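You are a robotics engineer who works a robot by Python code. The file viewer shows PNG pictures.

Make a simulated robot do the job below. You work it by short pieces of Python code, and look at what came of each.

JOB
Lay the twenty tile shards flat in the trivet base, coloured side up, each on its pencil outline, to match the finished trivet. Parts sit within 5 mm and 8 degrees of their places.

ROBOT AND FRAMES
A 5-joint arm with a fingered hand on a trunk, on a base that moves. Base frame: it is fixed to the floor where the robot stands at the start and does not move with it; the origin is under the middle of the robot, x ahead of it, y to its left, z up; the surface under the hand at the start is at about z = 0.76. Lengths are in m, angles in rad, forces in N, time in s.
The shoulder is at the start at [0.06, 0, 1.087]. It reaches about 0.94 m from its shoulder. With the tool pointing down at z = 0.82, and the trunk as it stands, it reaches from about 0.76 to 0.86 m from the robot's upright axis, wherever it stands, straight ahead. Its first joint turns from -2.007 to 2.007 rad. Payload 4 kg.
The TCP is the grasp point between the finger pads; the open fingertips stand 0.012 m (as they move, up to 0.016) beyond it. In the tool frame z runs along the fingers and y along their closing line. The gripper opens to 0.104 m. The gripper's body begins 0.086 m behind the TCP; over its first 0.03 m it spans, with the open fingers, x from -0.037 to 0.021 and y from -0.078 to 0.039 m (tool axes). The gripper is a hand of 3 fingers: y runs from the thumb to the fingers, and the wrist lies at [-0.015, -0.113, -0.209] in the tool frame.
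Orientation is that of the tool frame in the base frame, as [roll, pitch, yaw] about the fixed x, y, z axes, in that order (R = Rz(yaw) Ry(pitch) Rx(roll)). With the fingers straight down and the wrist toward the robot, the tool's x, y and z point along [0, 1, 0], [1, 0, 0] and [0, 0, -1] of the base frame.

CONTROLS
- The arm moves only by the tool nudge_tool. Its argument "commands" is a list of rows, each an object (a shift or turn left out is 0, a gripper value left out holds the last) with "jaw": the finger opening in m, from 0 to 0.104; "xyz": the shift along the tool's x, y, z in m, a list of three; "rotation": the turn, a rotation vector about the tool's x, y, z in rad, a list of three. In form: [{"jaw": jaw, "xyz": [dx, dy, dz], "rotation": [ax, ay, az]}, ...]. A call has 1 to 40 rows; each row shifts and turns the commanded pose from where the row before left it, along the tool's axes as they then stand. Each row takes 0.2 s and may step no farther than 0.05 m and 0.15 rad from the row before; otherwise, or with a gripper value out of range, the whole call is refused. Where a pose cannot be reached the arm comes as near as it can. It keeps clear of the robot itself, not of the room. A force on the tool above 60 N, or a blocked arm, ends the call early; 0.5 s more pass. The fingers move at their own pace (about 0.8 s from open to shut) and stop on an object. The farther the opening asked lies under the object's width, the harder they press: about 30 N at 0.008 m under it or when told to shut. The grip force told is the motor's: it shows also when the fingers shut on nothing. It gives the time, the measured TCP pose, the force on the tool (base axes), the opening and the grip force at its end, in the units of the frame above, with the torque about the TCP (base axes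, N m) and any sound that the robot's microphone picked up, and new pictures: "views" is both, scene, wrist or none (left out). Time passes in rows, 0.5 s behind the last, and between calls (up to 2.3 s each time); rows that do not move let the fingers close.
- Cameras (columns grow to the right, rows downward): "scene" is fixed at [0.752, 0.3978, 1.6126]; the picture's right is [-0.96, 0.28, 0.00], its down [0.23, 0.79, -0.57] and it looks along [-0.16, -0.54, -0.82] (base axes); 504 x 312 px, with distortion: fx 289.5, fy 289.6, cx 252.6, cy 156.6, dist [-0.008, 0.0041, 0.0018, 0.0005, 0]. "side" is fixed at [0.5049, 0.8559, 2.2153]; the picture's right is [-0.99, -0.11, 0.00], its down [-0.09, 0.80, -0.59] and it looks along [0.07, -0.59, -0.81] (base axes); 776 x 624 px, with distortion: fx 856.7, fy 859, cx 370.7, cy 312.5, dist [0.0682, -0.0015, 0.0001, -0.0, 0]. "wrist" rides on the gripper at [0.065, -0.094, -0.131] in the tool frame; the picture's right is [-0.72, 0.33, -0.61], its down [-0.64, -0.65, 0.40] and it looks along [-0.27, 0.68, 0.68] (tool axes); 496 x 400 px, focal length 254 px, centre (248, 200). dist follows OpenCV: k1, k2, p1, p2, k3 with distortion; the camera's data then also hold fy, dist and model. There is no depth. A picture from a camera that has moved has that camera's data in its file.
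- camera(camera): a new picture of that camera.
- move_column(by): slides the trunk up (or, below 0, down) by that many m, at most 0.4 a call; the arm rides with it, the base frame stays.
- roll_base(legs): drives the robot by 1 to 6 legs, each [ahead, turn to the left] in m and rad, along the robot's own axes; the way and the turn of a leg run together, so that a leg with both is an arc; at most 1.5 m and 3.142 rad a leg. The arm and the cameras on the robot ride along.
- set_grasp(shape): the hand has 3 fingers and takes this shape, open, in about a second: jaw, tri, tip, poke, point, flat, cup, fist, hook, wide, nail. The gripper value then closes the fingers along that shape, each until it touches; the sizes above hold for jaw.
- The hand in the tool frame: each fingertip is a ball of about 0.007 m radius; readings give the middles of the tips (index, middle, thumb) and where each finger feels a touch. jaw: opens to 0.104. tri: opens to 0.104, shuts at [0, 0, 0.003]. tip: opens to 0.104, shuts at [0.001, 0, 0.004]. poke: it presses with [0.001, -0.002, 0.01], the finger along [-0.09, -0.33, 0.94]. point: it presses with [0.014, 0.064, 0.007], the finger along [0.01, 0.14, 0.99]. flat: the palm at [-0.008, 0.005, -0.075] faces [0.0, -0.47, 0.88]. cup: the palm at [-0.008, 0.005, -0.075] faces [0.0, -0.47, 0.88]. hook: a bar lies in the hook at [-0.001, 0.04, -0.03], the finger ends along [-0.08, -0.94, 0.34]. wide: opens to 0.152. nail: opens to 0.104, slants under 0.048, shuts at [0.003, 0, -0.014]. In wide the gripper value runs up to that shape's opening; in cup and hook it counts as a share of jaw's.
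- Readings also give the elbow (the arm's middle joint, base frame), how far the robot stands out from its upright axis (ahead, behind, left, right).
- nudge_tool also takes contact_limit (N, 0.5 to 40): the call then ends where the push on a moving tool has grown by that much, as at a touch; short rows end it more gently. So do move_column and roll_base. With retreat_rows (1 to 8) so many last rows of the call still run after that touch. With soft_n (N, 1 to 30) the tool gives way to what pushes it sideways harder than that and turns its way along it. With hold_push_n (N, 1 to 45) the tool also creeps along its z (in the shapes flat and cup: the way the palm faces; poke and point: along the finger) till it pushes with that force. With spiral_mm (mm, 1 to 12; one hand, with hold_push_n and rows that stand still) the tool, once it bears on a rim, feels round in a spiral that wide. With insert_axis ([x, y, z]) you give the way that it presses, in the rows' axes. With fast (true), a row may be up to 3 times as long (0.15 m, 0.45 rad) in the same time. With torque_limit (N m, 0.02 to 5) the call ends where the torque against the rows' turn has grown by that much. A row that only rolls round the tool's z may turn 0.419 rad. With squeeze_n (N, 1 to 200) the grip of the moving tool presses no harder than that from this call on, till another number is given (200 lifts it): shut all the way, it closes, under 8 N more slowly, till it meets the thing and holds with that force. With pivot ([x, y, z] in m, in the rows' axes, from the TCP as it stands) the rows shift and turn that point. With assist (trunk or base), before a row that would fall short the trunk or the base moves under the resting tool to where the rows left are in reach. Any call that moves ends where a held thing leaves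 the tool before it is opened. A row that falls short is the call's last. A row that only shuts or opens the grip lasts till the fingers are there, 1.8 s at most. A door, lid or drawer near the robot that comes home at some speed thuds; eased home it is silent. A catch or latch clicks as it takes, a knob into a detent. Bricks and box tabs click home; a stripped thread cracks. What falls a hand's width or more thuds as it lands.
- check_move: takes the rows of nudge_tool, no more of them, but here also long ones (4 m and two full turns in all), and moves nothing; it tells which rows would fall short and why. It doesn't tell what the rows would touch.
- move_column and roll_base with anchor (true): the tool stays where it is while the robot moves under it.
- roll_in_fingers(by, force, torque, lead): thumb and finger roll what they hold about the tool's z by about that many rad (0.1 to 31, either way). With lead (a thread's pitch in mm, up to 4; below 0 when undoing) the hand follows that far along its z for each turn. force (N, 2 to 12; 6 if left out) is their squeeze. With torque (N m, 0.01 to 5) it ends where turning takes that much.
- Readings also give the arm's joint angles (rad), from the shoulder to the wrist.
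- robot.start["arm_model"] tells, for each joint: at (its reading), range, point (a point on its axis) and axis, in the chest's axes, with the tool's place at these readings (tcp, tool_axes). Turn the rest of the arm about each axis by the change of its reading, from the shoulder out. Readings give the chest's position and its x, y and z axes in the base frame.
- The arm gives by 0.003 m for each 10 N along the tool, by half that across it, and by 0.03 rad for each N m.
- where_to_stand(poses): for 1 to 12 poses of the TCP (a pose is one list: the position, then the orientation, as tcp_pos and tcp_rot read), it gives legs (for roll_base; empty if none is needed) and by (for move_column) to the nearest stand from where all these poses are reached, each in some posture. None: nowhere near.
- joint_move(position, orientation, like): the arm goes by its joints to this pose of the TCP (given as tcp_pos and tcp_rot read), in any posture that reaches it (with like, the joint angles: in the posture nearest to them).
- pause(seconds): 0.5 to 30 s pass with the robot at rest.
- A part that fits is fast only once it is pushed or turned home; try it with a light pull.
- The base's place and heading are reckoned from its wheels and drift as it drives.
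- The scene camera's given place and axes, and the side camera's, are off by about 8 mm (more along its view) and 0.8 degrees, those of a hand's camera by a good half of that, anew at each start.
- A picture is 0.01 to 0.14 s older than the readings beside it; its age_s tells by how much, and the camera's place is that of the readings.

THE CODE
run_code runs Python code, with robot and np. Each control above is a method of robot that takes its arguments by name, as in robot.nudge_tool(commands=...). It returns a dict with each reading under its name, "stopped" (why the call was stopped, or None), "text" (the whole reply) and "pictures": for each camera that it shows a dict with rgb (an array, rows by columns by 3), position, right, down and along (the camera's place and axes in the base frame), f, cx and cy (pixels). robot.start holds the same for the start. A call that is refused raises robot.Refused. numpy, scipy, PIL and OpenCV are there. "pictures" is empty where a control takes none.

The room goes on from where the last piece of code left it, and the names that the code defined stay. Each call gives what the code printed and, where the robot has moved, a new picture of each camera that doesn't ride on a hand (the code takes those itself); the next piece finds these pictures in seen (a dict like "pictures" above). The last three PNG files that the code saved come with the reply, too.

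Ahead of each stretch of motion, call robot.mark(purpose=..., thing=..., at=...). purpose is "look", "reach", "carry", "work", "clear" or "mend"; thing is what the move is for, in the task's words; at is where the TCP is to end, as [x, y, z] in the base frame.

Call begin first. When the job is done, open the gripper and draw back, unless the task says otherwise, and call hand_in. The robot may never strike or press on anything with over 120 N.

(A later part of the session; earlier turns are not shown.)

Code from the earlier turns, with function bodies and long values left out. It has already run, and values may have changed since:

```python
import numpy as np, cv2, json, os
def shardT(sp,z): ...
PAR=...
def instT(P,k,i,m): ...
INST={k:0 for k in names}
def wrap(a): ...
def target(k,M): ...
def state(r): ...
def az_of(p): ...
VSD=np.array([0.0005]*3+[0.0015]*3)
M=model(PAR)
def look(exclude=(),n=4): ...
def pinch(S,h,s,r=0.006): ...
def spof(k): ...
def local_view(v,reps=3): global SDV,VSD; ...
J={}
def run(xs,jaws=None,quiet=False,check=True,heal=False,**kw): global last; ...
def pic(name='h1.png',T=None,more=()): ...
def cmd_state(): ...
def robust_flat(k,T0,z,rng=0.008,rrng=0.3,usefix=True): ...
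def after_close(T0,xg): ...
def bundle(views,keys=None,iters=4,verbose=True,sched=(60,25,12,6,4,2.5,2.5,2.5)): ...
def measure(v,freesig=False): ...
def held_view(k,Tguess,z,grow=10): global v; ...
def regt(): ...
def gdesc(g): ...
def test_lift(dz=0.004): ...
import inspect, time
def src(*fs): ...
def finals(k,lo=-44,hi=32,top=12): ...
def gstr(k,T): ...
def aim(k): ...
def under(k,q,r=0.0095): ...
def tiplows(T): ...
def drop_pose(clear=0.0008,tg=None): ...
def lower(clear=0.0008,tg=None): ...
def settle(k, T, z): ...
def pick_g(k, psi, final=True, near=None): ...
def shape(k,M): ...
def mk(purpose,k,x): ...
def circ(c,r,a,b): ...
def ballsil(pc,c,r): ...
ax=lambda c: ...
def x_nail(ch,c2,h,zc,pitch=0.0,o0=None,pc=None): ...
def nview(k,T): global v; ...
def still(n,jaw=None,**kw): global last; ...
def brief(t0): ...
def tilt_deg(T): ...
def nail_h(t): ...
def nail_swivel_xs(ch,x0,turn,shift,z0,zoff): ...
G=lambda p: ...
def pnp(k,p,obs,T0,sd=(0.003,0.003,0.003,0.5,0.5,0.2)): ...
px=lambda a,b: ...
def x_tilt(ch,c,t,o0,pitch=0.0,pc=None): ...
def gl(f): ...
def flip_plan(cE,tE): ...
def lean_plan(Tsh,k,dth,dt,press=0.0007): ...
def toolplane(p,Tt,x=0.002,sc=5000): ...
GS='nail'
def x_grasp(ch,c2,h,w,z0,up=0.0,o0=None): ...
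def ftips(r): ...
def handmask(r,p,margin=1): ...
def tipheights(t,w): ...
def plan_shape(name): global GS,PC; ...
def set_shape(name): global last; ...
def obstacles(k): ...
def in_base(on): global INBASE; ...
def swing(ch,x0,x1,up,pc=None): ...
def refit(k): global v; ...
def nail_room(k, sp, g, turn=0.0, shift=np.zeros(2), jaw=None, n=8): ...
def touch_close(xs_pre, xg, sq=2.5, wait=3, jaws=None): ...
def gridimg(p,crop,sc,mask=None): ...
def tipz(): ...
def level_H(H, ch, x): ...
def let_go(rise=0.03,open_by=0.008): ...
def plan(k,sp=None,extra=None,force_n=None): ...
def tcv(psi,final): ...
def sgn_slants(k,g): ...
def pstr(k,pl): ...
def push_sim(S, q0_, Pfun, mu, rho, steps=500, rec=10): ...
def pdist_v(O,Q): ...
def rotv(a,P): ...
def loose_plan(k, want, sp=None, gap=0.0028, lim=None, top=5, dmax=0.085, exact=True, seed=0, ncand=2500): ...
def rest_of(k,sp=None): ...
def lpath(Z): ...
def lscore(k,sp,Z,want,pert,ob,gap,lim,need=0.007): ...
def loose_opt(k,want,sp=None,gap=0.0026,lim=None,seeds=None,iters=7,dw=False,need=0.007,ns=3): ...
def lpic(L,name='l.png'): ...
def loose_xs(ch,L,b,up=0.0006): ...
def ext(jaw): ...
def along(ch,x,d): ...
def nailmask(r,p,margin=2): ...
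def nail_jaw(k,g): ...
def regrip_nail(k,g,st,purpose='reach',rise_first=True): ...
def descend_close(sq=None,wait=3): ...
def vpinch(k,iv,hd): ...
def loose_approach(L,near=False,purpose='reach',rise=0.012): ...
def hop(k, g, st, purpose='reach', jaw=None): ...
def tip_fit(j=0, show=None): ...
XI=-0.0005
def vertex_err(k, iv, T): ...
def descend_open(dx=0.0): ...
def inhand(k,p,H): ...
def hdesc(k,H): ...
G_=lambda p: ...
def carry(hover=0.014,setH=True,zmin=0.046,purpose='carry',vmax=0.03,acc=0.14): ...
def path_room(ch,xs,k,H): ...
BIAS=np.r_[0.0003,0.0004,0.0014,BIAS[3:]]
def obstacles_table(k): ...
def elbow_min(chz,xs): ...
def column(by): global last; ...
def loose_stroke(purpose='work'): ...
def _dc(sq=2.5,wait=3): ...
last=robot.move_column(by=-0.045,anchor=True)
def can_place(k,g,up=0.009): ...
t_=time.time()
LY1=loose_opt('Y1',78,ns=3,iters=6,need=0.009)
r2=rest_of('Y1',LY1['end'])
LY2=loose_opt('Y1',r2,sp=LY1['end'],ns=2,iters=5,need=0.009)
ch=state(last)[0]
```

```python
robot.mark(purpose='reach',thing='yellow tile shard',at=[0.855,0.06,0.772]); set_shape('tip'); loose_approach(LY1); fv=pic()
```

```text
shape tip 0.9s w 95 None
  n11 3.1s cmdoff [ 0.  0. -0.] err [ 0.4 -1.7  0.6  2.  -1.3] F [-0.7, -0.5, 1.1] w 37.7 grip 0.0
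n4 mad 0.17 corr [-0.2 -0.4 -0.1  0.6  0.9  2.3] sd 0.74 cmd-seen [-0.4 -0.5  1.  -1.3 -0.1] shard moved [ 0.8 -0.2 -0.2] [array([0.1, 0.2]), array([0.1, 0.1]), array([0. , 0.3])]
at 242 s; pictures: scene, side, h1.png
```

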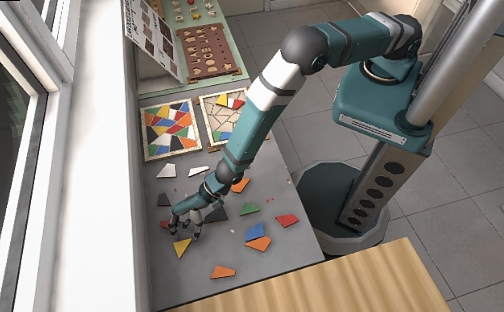

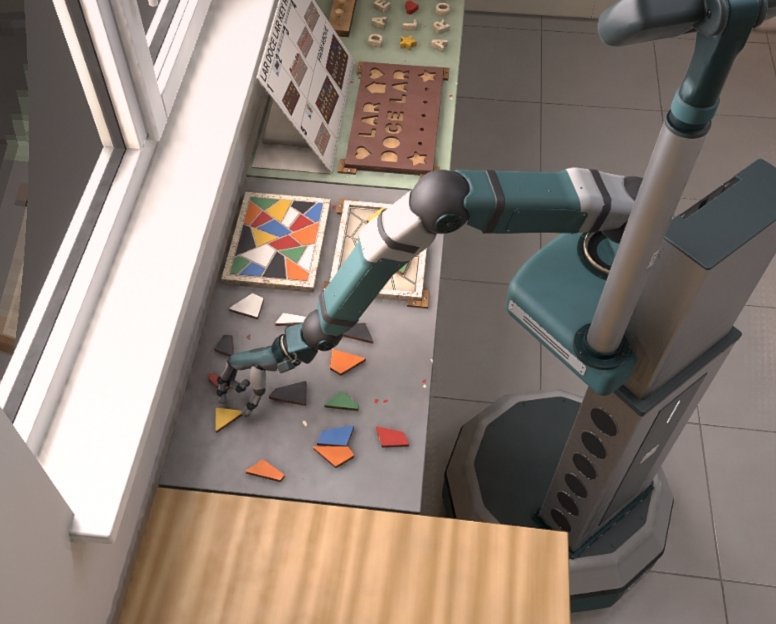

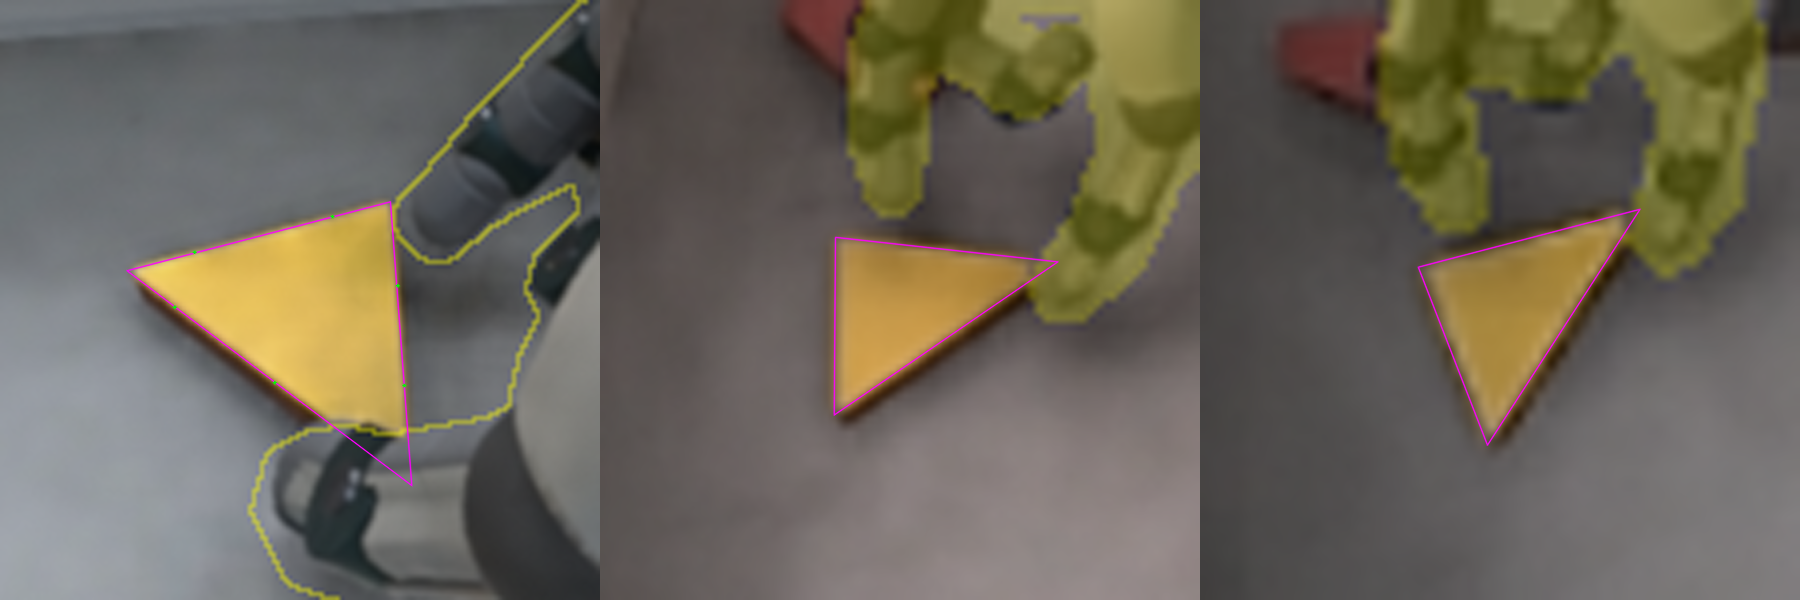

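```python
loose_stroke(); fv=pic(more=[('Y1',shardT(LY1['end'],M['zt']+M['th']))])
WALL=0.94; LL=loose_opt('Y1',rest_of('Y1'),ns=3,iters=6,need=0.008); lpic(LL)
```

```text
n20 4.5s cmdoff [ 0.  0. -0.] err [ 1.3 -0.7  0.1  0.5 -0.8] F [-0.3, 0.3, -0.5] w 37.7 grip 0.0
n5 mad 0.18 corr [-0.6  1.3  0.1  2.   1.8  1.7] sd 0.45 balls [ 8.6 10.1] cmd-seen [-0.4  1.9  0.8 -0.8  3.6]
expect xy [893.  101.8] top 8.0 yaw -33.1 tilt(0.0,-0.0)
found  xy [893.3 102.2] top 8.0 yaw -33.4 tilt(-0.0,0.0) [array([-0. ,  0.2]), array([0.1, 0.1]), array([0.1, 0.2])]
rest 76.6
  sc 24.6 psi0 -40 hand turn 85 w 39 -> got 87 (78..94) shift [-14. -31.] room 9.5 corner 2.4
  sc 24.9 psi0 -42 hand turn 86 w 39 -> got 89 (79..96) shift [ -9. -36.] room 9.8 corner 3.9
  sc 25.4 psi0 -45 hand turn 87 w 38 -> got 89 (78..96) shift [-16. -33.] room 10.2 corner 4.7
BEST sc 7.7 psi -42>32 w 38+0 push [ 1. -4.] -> got 77 sd 1.3 (74..79) shift [-32. -40.] room 9.0 corner 4.8 gap 3.3
at 247 s; pictures: scene, side, h1.png, l.png
```

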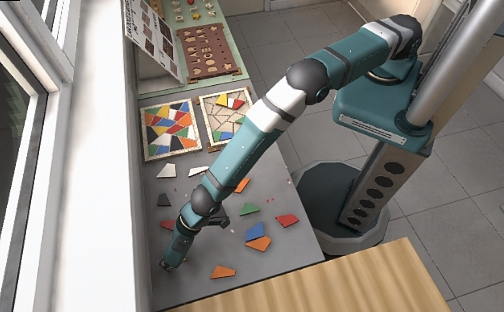

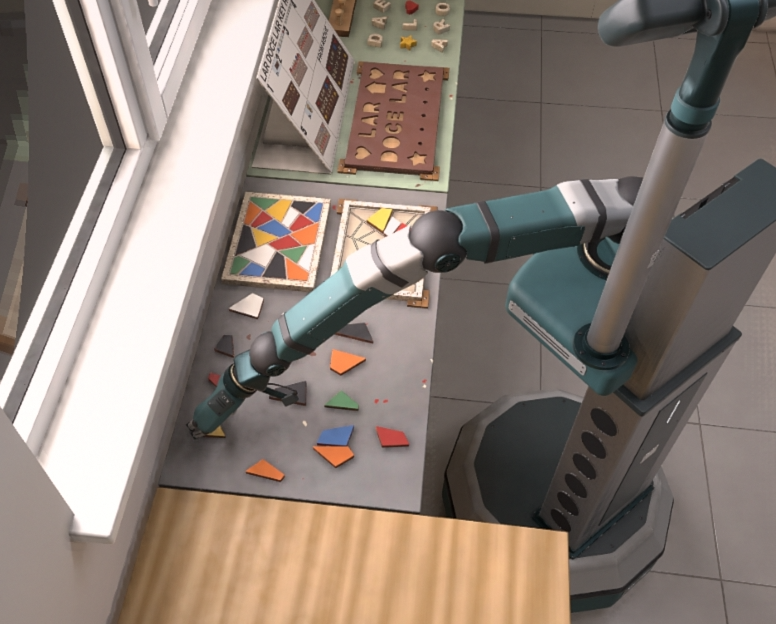

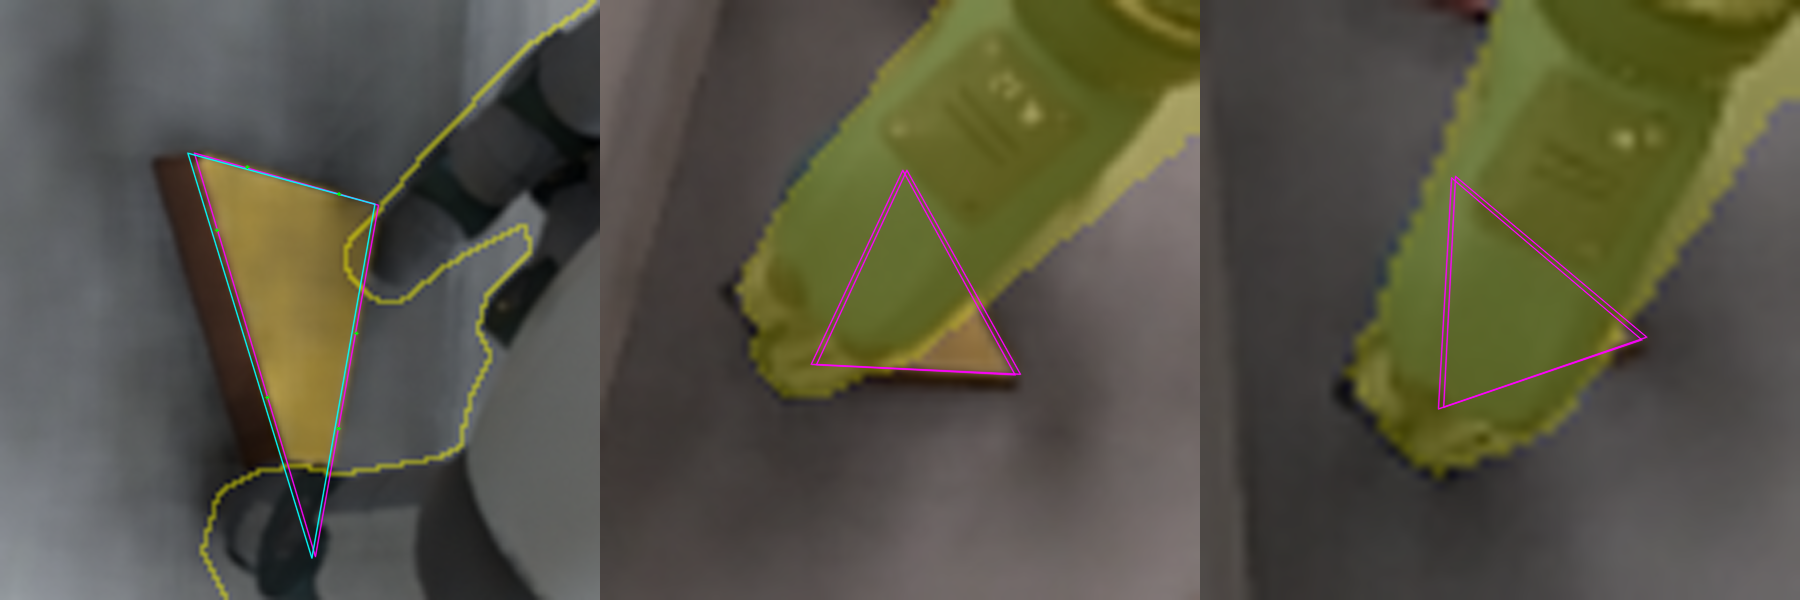

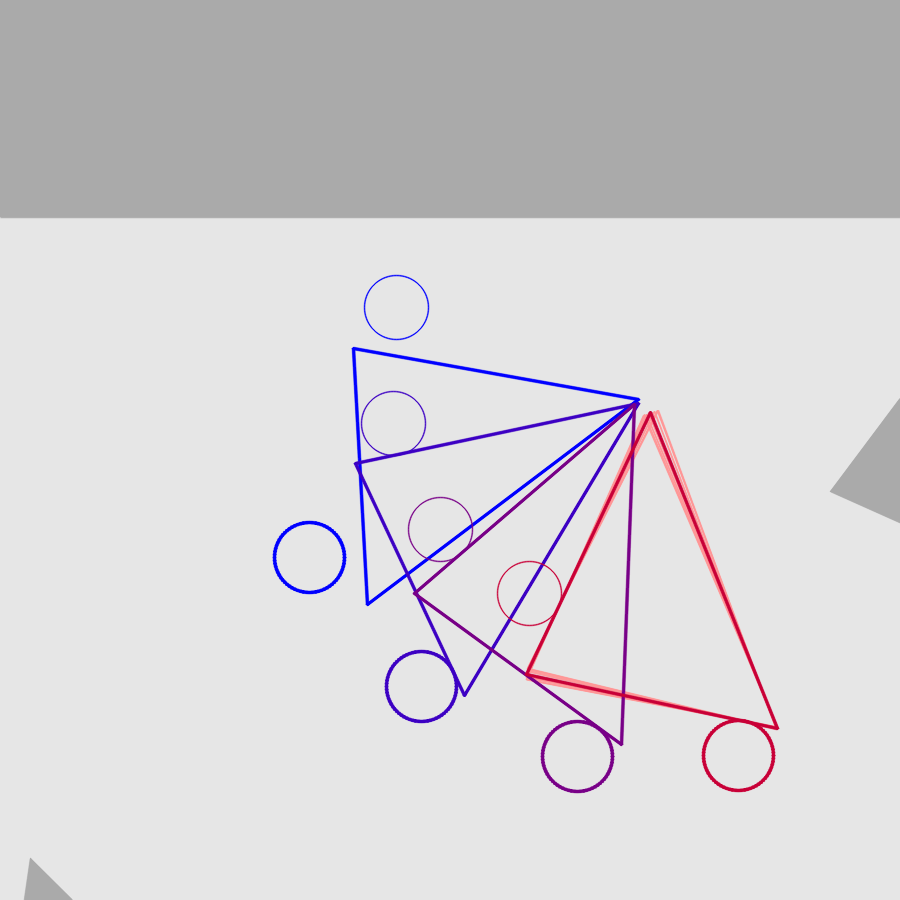

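```python
print(LL.keys()); print(GS, rest_of('Y1'))
loose_approach(LL,near=True)
```

```text
dict_keys(['z', 'k', 'sp', 'end', 'Q', 'got'])
tip 76.62056599088612
  n16 3.5s cmdoff [-0.  0. -0.] err [-0.2 -1.1  0.2  1.  -2.9] F [0.2, 0.1, 0.8] w 37.7 grip 0.0
n1 mad 0.01 corr [-0.1  0.2 -0.  -0.1 -0.   0.1] sd 1.98 cmd-seen [ 1.  -1.9  0.1  0.   1.9] shard moved [-0.2  1.2  0.1] [array([ 0., -0.]), array([-0.1,  0.1])]
at 250 s; pictures: scene, side
```

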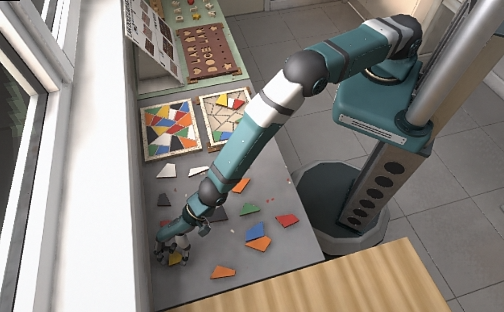

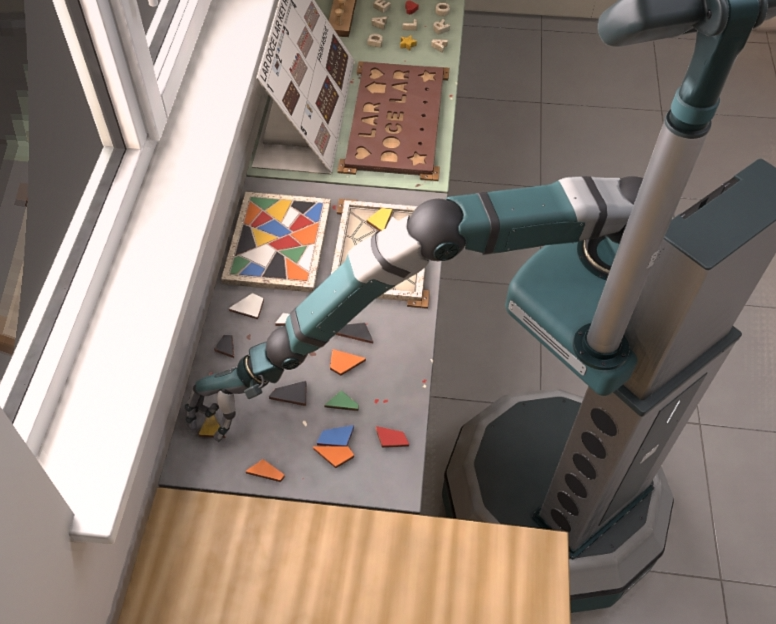

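```python
loose_stroke()
pic('p.png',J['T']) if False else None
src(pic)
```

```text
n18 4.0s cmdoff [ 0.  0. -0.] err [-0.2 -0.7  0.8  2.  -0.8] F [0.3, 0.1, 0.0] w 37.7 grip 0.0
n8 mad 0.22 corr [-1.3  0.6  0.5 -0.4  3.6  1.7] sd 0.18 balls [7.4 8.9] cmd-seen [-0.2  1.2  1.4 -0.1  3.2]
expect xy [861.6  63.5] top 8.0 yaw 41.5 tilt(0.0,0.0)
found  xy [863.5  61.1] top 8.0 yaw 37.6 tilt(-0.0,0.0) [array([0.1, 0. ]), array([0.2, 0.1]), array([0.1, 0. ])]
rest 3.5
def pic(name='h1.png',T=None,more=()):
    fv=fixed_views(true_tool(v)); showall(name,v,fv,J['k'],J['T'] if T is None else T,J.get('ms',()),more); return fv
at 254 s; pictures: scene, side
```

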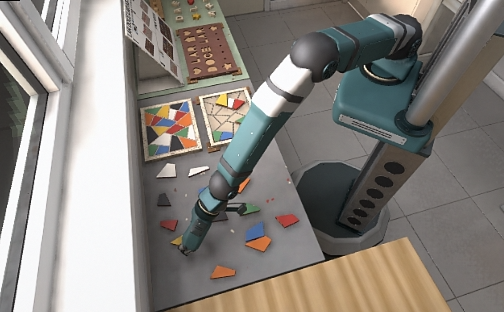

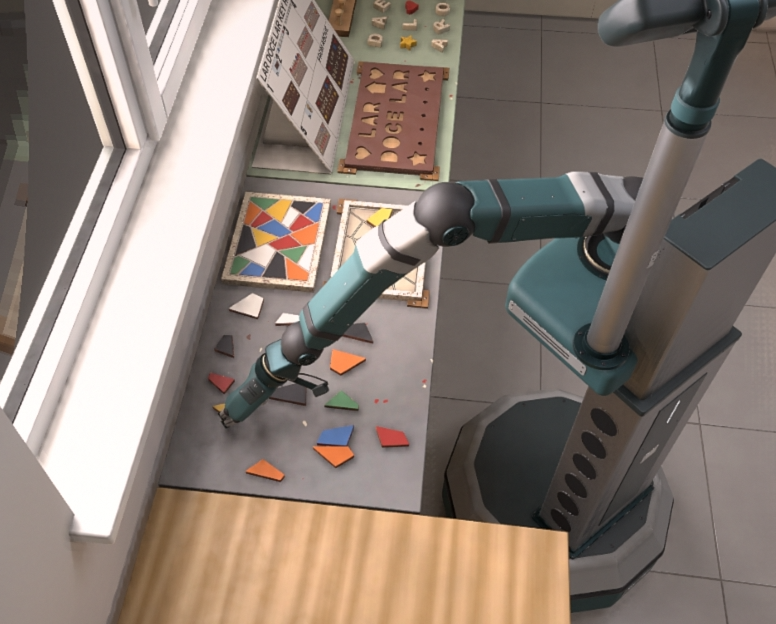

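```python
pic('p.png')
print(shape('Y1',M)*1e3)
finals('Y1')
sp=spof('Y1')
for hd in (-40,-42,-43,-44,-46,-48):
    g=vpinch('Y1',2,hd); print(hd,gdesc(g),'psi %.0f'%np.degrees(wrap(g['h']+sp[2]-az_of(sp))), {kk:g[kk] for kk in g if kk in('off','c','ob','vert')})
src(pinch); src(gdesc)
```

```text
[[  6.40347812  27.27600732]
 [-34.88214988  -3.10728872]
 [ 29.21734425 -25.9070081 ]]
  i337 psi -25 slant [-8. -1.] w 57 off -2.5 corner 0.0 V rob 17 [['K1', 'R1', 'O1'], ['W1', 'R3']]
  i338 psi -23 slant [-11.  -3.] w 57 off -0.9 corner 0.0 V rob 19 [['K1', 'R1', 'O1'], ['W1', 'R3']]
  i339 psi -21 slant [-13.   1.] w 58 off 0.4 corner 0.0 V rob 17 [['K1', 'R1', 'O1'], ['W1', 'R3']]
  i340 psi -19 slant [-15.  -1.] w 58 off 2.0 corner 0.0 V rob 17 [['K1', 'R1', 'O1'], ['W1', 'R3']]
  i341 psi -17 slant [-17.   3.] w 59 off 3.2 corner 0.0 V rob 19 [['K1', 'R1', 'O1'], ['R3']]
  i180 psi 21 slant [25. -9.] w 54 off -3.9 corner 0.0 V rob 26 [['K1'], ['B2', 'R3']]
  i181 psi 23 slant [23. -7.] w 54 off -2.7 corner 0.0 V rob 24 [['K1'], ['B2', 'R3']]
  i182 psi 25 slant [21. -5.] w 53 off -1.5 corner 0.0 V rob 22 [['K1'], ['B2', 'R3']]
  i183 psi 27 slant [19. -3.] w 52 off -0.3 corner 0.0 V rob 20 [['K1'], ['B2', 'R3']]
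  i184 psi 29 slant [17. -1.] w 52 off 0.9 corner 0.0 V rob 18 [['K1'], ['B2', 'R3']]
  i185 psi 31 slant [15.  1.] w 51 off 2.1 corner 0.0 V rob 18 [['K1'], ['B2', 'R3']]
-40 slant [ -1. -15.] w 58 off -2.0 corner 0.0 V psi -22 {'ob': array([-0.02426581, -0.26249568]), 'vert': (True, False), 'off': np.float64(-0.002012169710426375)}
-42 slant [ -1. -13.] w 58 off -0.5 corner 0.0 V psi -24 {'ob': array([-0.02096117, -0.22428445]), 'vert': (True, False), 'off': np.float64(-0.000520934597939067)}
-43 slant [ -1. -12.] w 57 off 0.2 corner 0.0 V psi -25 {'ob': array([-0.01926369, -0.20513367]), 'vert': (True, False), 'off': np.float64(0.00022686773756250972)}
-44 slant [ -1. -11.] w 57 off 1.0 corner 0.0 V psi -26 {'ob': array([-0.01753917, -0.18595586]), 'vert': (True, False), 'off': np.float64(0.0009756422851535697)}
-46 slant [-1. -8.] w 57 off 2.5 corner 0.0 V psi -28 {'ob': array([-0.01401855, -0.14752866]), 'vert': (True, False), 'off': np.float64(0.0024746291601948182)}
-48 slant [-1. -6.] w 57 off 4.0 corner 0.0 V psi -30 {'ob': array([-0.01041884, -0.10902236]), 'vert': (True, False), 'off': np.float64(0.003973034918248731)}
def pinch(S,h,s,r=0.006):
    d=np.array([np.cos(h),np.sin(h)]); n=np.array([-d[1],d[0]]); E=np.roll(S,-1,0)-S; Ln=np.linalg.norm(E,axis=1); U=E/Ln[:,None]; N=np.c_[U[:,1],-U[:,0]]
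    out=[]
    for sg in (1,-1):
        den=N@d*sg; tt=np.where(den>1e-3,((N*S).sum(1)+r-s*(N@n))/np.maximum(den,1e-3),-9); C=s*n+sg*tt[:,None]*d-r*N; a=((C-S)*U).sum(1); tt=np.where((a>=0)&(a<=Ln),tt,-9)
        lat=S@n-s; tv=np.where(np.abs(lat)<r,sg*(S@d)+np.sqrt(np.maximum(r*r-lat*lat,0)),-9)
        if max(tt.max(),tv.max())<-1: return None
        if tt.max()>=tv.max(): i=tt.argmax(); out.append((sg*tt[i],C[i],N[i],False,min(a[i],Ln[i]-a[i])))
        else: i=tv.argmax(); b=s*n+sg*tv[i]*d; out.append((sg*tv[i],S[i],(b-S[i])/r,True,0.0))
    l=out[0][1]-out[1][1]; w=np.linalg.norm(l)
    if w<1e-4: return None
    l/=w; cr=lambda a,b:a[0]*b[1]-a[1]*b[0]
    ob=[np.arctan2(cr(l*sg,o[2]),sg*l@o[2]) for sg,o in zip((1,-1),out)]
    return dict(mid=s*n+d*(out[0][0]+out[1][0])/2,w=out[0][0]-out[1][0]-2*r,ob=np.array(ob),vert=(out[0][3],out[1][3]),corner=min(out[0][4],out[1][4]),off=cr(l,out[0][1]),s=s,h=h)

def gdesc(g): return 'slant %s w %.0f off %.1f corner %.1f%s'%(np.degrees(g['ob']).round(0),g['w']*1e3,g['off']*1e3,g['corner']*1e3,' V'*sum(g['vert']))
at 254 s; pictures: p.png
```

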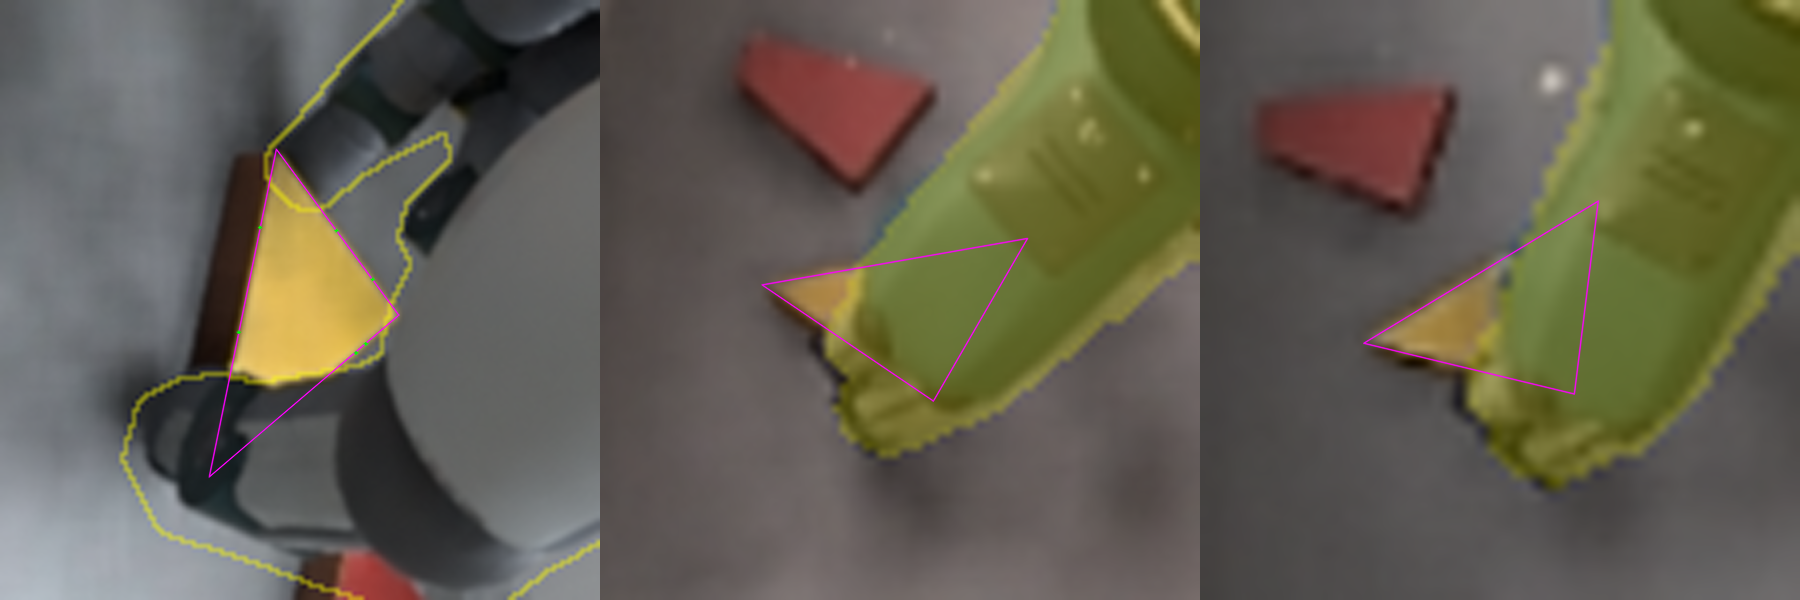

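```python
g=vpinch('Y1',2,-43.5)
hop('Y1',g,dict(a=0,b=0,final=True),jaw=g['w']+0.0045)
descend_open(-XI)
J['T']=instT(PAR,'Y1',INST['Y1'],M)
print(vertex_err('Y1',2,J['T']))
pic('p.png')
```

```text
hop slant [ -1. -11.] w 57 off 0.6 corner 0.0 V jaw 62 psi -26 room 19.8
  n13 3.0s cmdoff [ 0. -0.  0.] err [ 0.3  0.5 -0.4  0.2  1. ] F [0.0, 0.3, 1.5] w 61.7 grip 0.0
n1 mad 0.07 corr [ 0.   0.  -0.  -0.1 -0.3 -0.2] sd 1.99 cmd-seen [ 0.  -0.3  0.6  0.6  1.2] shard moved [1.2 0.1 0.4] [array([0.2, 0. ]), array([0.1, 0.2]), array([0.2, 0.1])]
  n6 1.8s cmdoff [-0. -0.  0.] err [ 0.7  0.2  1.3  3.6 -0.3] F [-0.1, 0.4, 0.3] w 62.2 grip 0.0
   >> touch: [-, -, [-0.0053, -0.0422, 0.0117]]
   >> stopped in row 6: the force on the tool changed by as much as was asked; the commanded pose now lies on the row's line, as far along as the tool got
cmd-plan [ 0.1 -0.3 -0.5  0.3 -0.9]
Traceback (most recent call last):
  File "code101", line 15, in refit
    T0=instT(PAR,k,INST[k],M); held_view(k,T0,M['zt'],6); T,sd,ms,fv=robust_flat(k,T0,M['zt'],0.005,0.14)
                               ~~~~~~~~~^^^^^^^^^^^^^^^^
  File "code54", line 13, in held_view
    v=look([k]); v['full']=v['mask']|shard_mask(v,k,Tguess,grow); local_view(v)
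                                                                  ~~~~~~~~~~^^^
  File "code39", line 69, in local_view
    for i in range(reps): measure(v); SDV=bundle([v],keys=['v:%d'%v['id']],iters=1,verbose=False)
                                          ~~~~~~^^^^^^^^^^^^^^^^^^^^^^^^^^^^^^^^^^^^^^^^^^^^^^^^^
  File "code53", line 6, in bundle
    FO=np.array([v['p']['f'] for v in views])[VI]
       ~~~~~~~~~~~~~~~~~~~~~~~~~~~~~~~~~~~~~~^^^^
IndexError: arrays used as indices must be of integer (or boolean) type
at 259 s; pictures: scene, side
```

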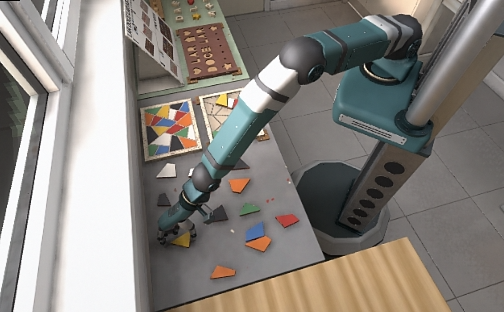

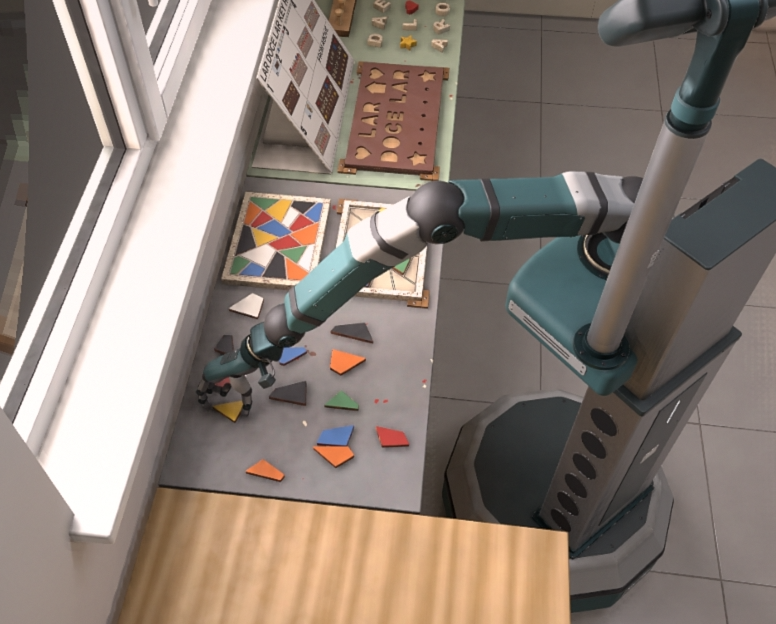

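```python
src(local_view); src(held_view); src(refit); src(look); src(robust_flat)
from PIL import Image
im=robot.camera(camera='wrist')['pictures']['wrist']['rgb']
Image.fromarray(im).resize((992,800),Image.LANCZOS).save('w.png')
```

```text
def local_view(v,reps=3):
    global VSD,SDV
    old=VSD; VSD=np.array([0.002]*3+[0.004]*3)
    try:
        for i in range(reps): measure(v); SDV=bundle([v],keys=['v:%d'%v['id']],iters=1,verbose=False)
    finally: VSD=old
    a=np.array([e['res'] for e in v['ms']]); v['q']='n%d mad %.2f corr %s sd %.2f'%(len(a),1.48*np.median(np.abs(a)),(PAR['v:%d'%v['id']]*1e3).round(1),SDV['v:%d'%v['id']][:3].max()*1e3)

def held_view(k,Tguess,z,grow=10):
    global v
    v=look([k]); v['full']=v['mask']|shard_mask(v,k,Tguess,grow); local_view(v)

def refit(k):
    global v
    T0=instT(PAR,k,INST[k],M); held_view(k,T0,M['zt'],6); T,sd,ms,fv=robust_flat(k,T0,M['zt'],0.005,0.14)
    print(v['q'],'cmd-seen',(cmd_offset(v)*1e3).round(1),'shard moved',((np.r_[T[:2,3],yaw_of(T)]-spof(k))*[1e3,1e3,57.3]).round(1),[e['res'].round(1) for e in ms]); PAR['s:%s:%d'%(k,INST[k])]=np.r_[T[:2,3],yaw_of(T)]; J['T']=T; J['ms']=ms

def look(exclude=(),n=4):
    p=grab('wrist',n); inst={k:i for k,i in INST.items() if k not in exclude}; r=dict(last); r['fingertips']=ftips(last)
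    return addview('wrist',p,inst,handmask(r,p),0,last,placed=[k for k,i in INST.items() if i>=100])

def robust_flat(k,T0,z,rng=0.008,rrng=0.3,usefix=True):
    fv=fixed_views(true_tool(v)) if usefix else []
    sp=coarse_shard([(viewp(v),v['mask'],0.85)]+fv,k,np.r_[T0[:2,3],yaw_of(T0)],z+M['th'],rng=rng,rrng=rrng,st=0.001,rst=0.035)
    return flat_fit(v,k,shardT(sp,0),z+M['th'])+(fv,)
at 259 s; pictures: w.png
```

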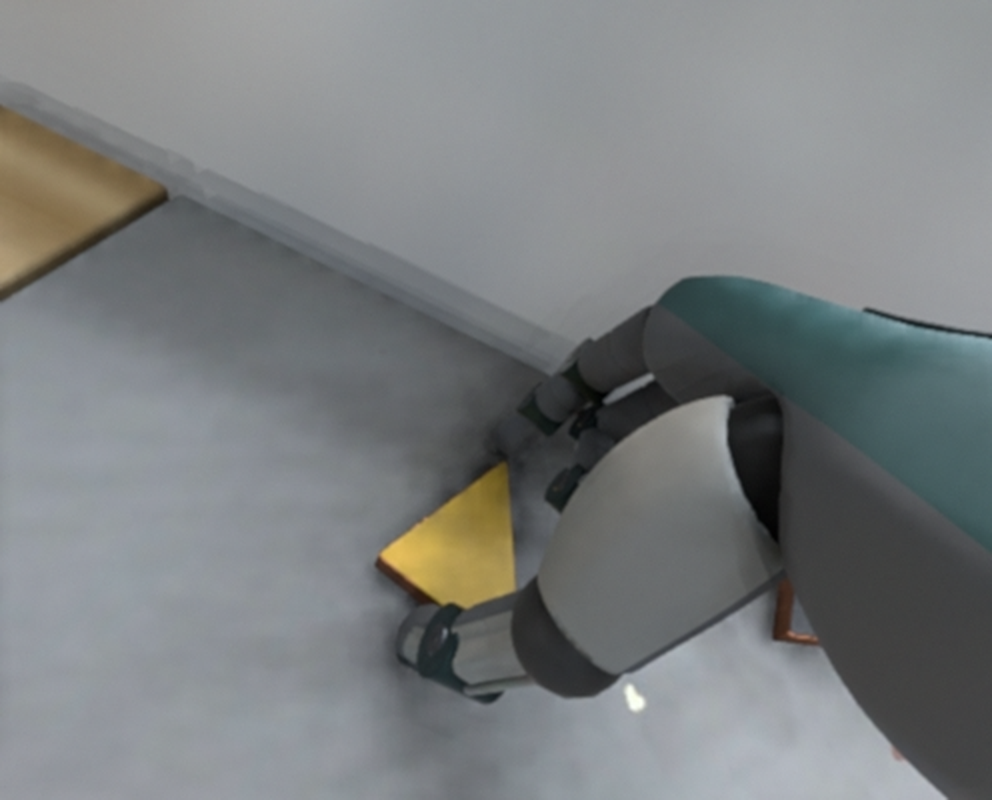

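```python
def local_view(v,reps=3):
    global VSD,SDV
    old=VSD; VSD=np.array([0.002]*3+[0.004]*3)
    try:
        for i in range(reps):
            measure(v)
            if not len(v['ms']): v['q']='no landmarks'; return
            SDV=bundle([v],keys=['v:%d'%v['id']],iters=1,verbose=False)
    finally: VSD=old
    a=np.array([e['res'] for e in v['ms']]); v['q']='n%d mad %.2f corr %s sd %.2f'%(len(a),1.48*np.median(np.abs(a)),(PAR['v:%d'%v['id']]*1e3).round(1),SDV['v:%d'%v['id']][:3].max()*1e3)
refit('Y1')
print(vertex_err('Y1',2,J['T']))
fv=pic('p.png')
```

```text
no landmarks cmd-seen [-0.1 -0.6  0.7 -1.9  2.7] shard moved [ 0.2 -0.5  0.2] [array([ 0.2, -0. ]), array([0.1, 0.2]), array([0.1, 0.1])]
corner off line -0.83 gaps 3.1 3.1 balls [7.3 8. ]
(np.float64(-0.0008320139530177154), array([0.09351468, 0.9956179 ]))
at 259 s; pictures: p.png
```

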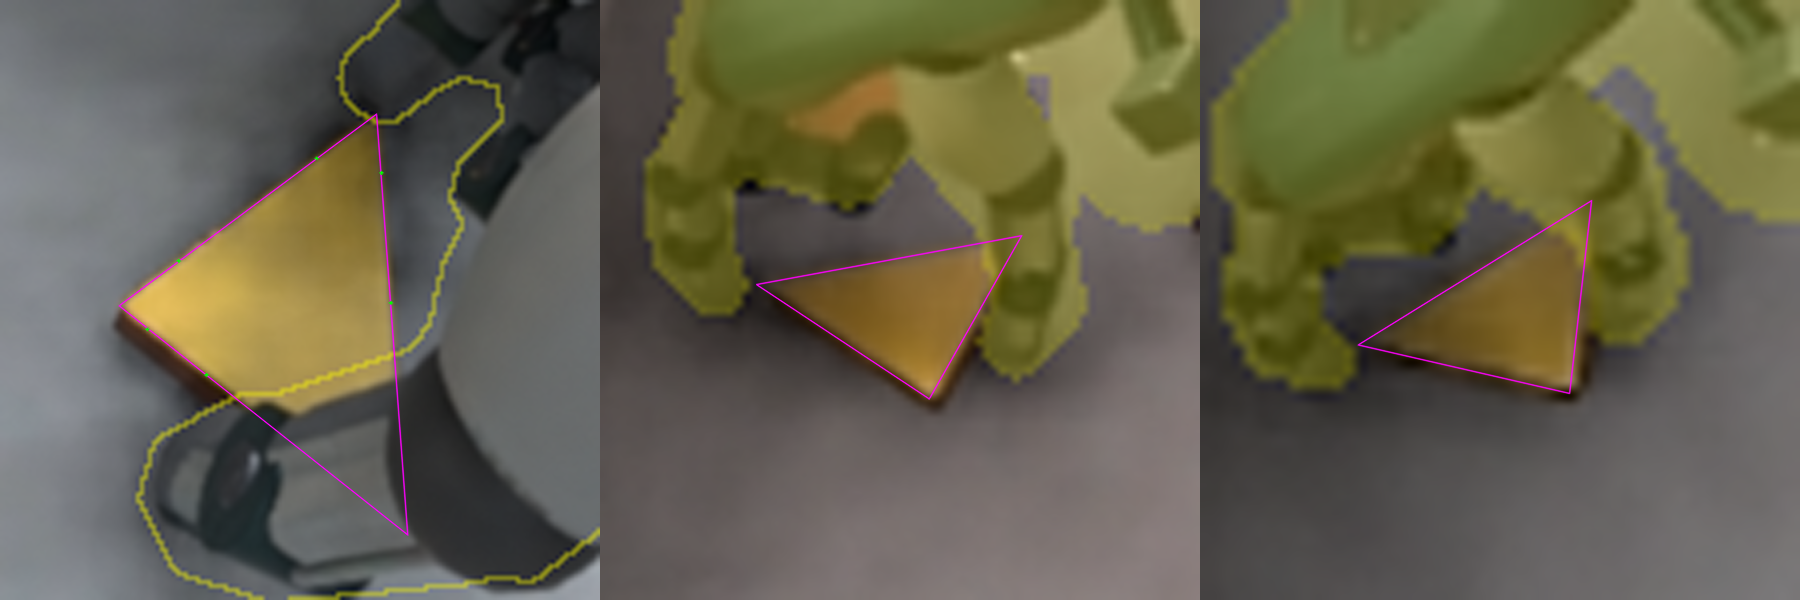

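```python
import linecache
e,n_=vertex_err('Y1',2,J['T'])
ch,xc=cmd_state(); x1=xc+np.r_[n_*-0.0007,0,0,0]; run(np.array([xc,x1,x1,x1,x1]),[None,None,0.0,None,None],squeeze_n=2.5)
after_close(instT(PAR,'Y1',INST['Y1'],M),x1); e,n_=vertex_err('Y1',2,J['T']); fv=pic('p.png')
```

```text
corner off line -0.83 gaps 3.1 3.1 balls [7.3 8. ]
  n4 1.4s cmdoff [-0. -0.  0.] err [-1.8  0.9 -1.3  3.2 -0.8] F [-0.4, 0.2, 1.8] w 52.6 grip 2.0
   >> mean force: [-0.18, 0.13, 0.71]
   >> touch: [[0.0006, 0.0275, 0.0037], -, [-0.0022, -0.0323, 0.0068]]
no landmarks cmd-plan [ 0.1  0.  -0.  -0.1  0.5] cmd-seen [ 1.1 -0.1 -0.1 -1.9  4.6] balls [7.9 8.7]
was xy [864.9  60.7] top 8.0 yaw 38.2 tilt(0.0,0.0)
now xy [865.5  60.2] top 8.0 yaw 39.4 tilt(-0.0,0.0) [array([0.3, 0.1]), array([0.3, 0.4]), array([0.1, 0.2])] slant [ -6. -10.] off 1.1 w 57.2 V
corner off line 0.83 gaps -3.5 1.7 balls [7.9 8.7]
at 260 s; pictures: scene, side, p.png
```

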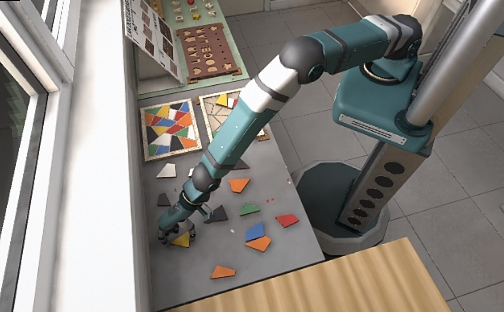

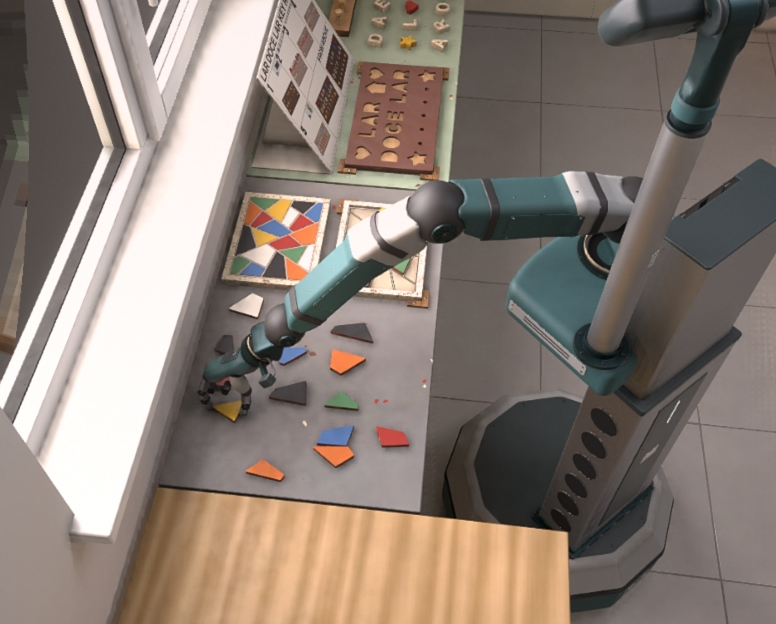

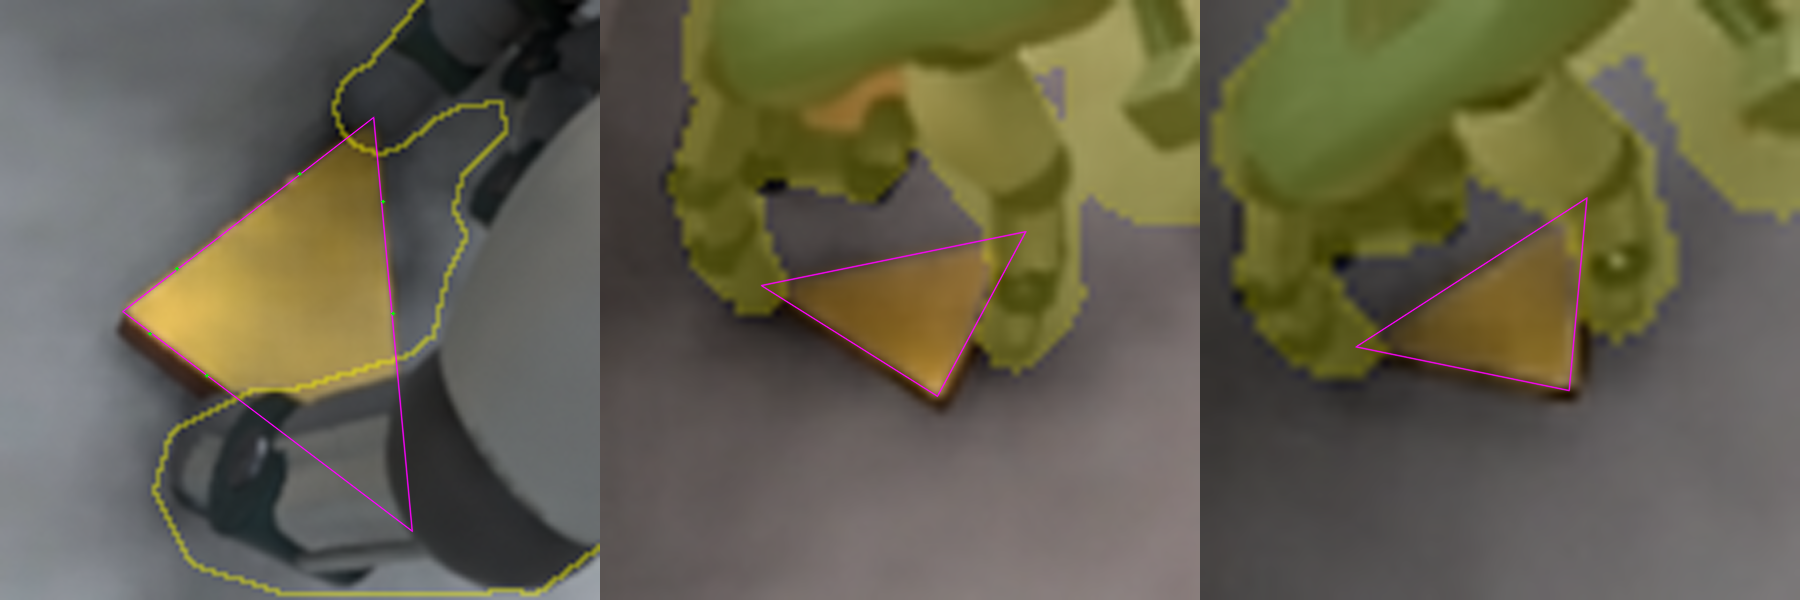

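```python
test_lift(); fv=pic('p.png')
```

```text
n2 0.7s cmdoff [-0. -0.  0.] err [-0.7 -1.2 -0.1  1.5 -4.4] F [0.2, 0.3, 0.1] w 52.2 grip 2.2
   >> touch: [[-0.0003, 0.0264, 0.0038], -, [-0.0014, -0.0297, 0.0046]]
rigid xy [865.4  60.2] top 10.6 yaw 39.3 tilt(0.1,0.1)
fit   xy [865.5  60.3] top 10.7 yaw 39.0 tilt(-0.1,2.5) [array([ 0.1, -0. ]), array([-0.1,  0.1]), array([ 0., -0.])] low 1.6
off target [212.7 426.1  38.9]
slant [ -5. -11.] off 1.0 w 57.2 V
at 261 s; pictures: scene, side, p.png
```

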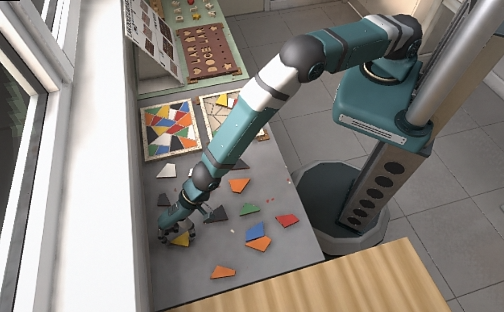

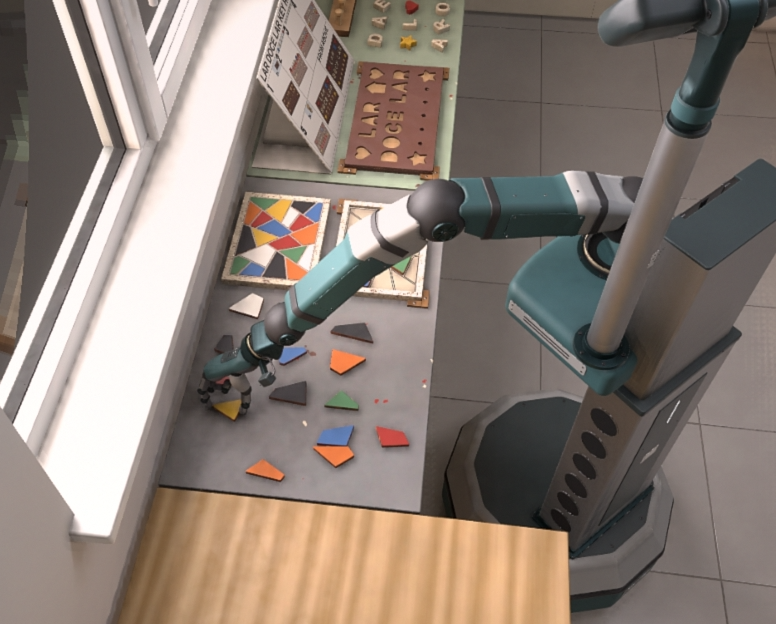

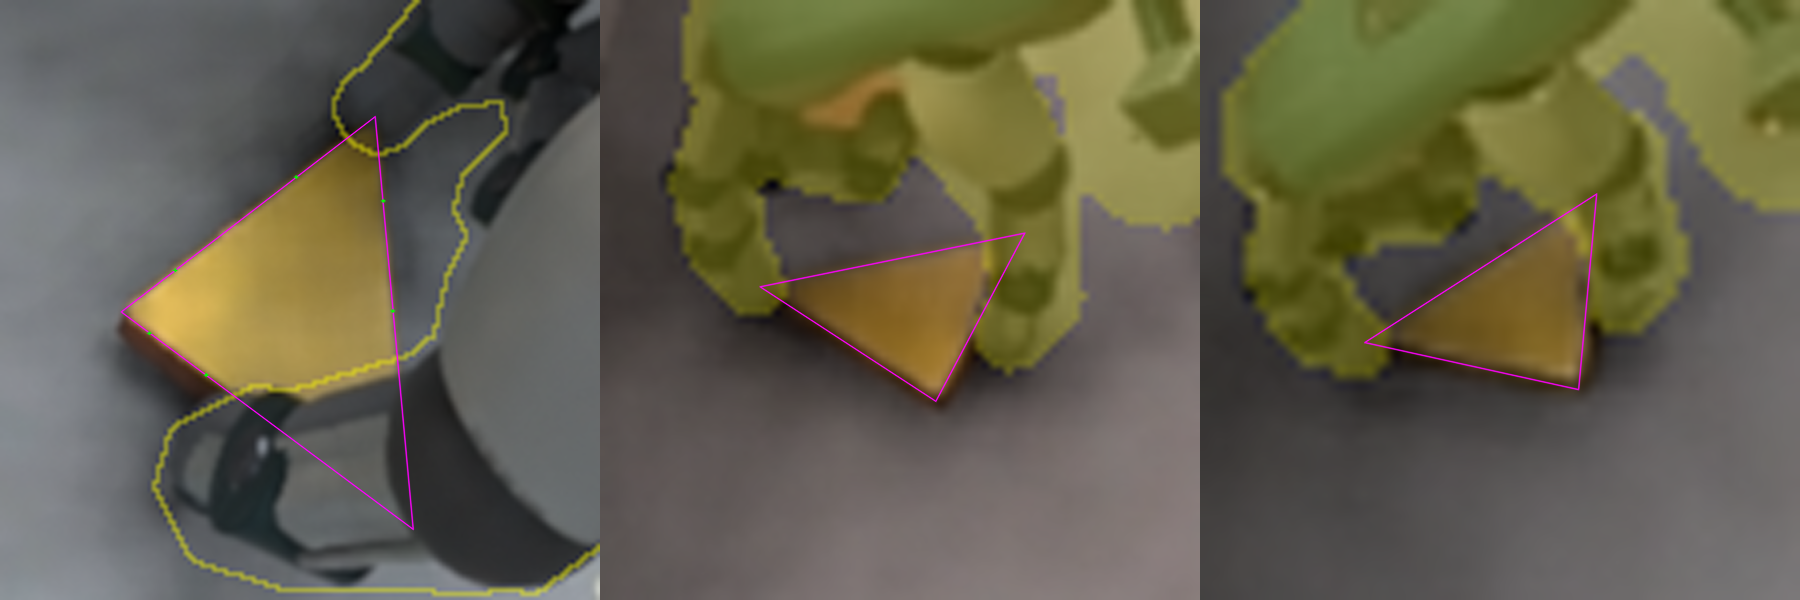

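```python
carry(hover=0.013,setH=False,vmax=0.027); fv=pic('p.png')
```

```text
plan xy [ 652.8 -365.7] top 21.0 yaw 0.1 tilt(3.5,3.6)
least room under the shard on the way 5.6
  n23 5.1s cmdoff [-0. -0.  0.] err [-0.5  1.5 -0.8  0.9  4. ] F [0.5, 0.5, 0.5] w 51.8 grip 2.6
   >> touch: [[-0.0012, 0.0277, 0.0049], -, [-0.0009, -0.0293, 0.0037]]
n57 mad 0.22 corr [-0.8  0.8 -0.6  0.2 -3.2 -0.3] sd 0.10 cmd-seen [ 0.4 -1.9  1.1 -1.1 -1.4]
rigid xy [ 652.8 -363.5] top 21.6 yaw 0.3 tilt(3.5,3.5)
fit   xy [ 653.  -363.5] top 21.3 yaw -0.1 tilt(1.5,0.8) [array([ 0.1, -0.1]), array([-0., -0.]), array([-0.,  0.])] low 12.7
off target [ 0.2  2.2 -0.2]
gaps {}
at 266 s; pictures: scene, side, p.png
```

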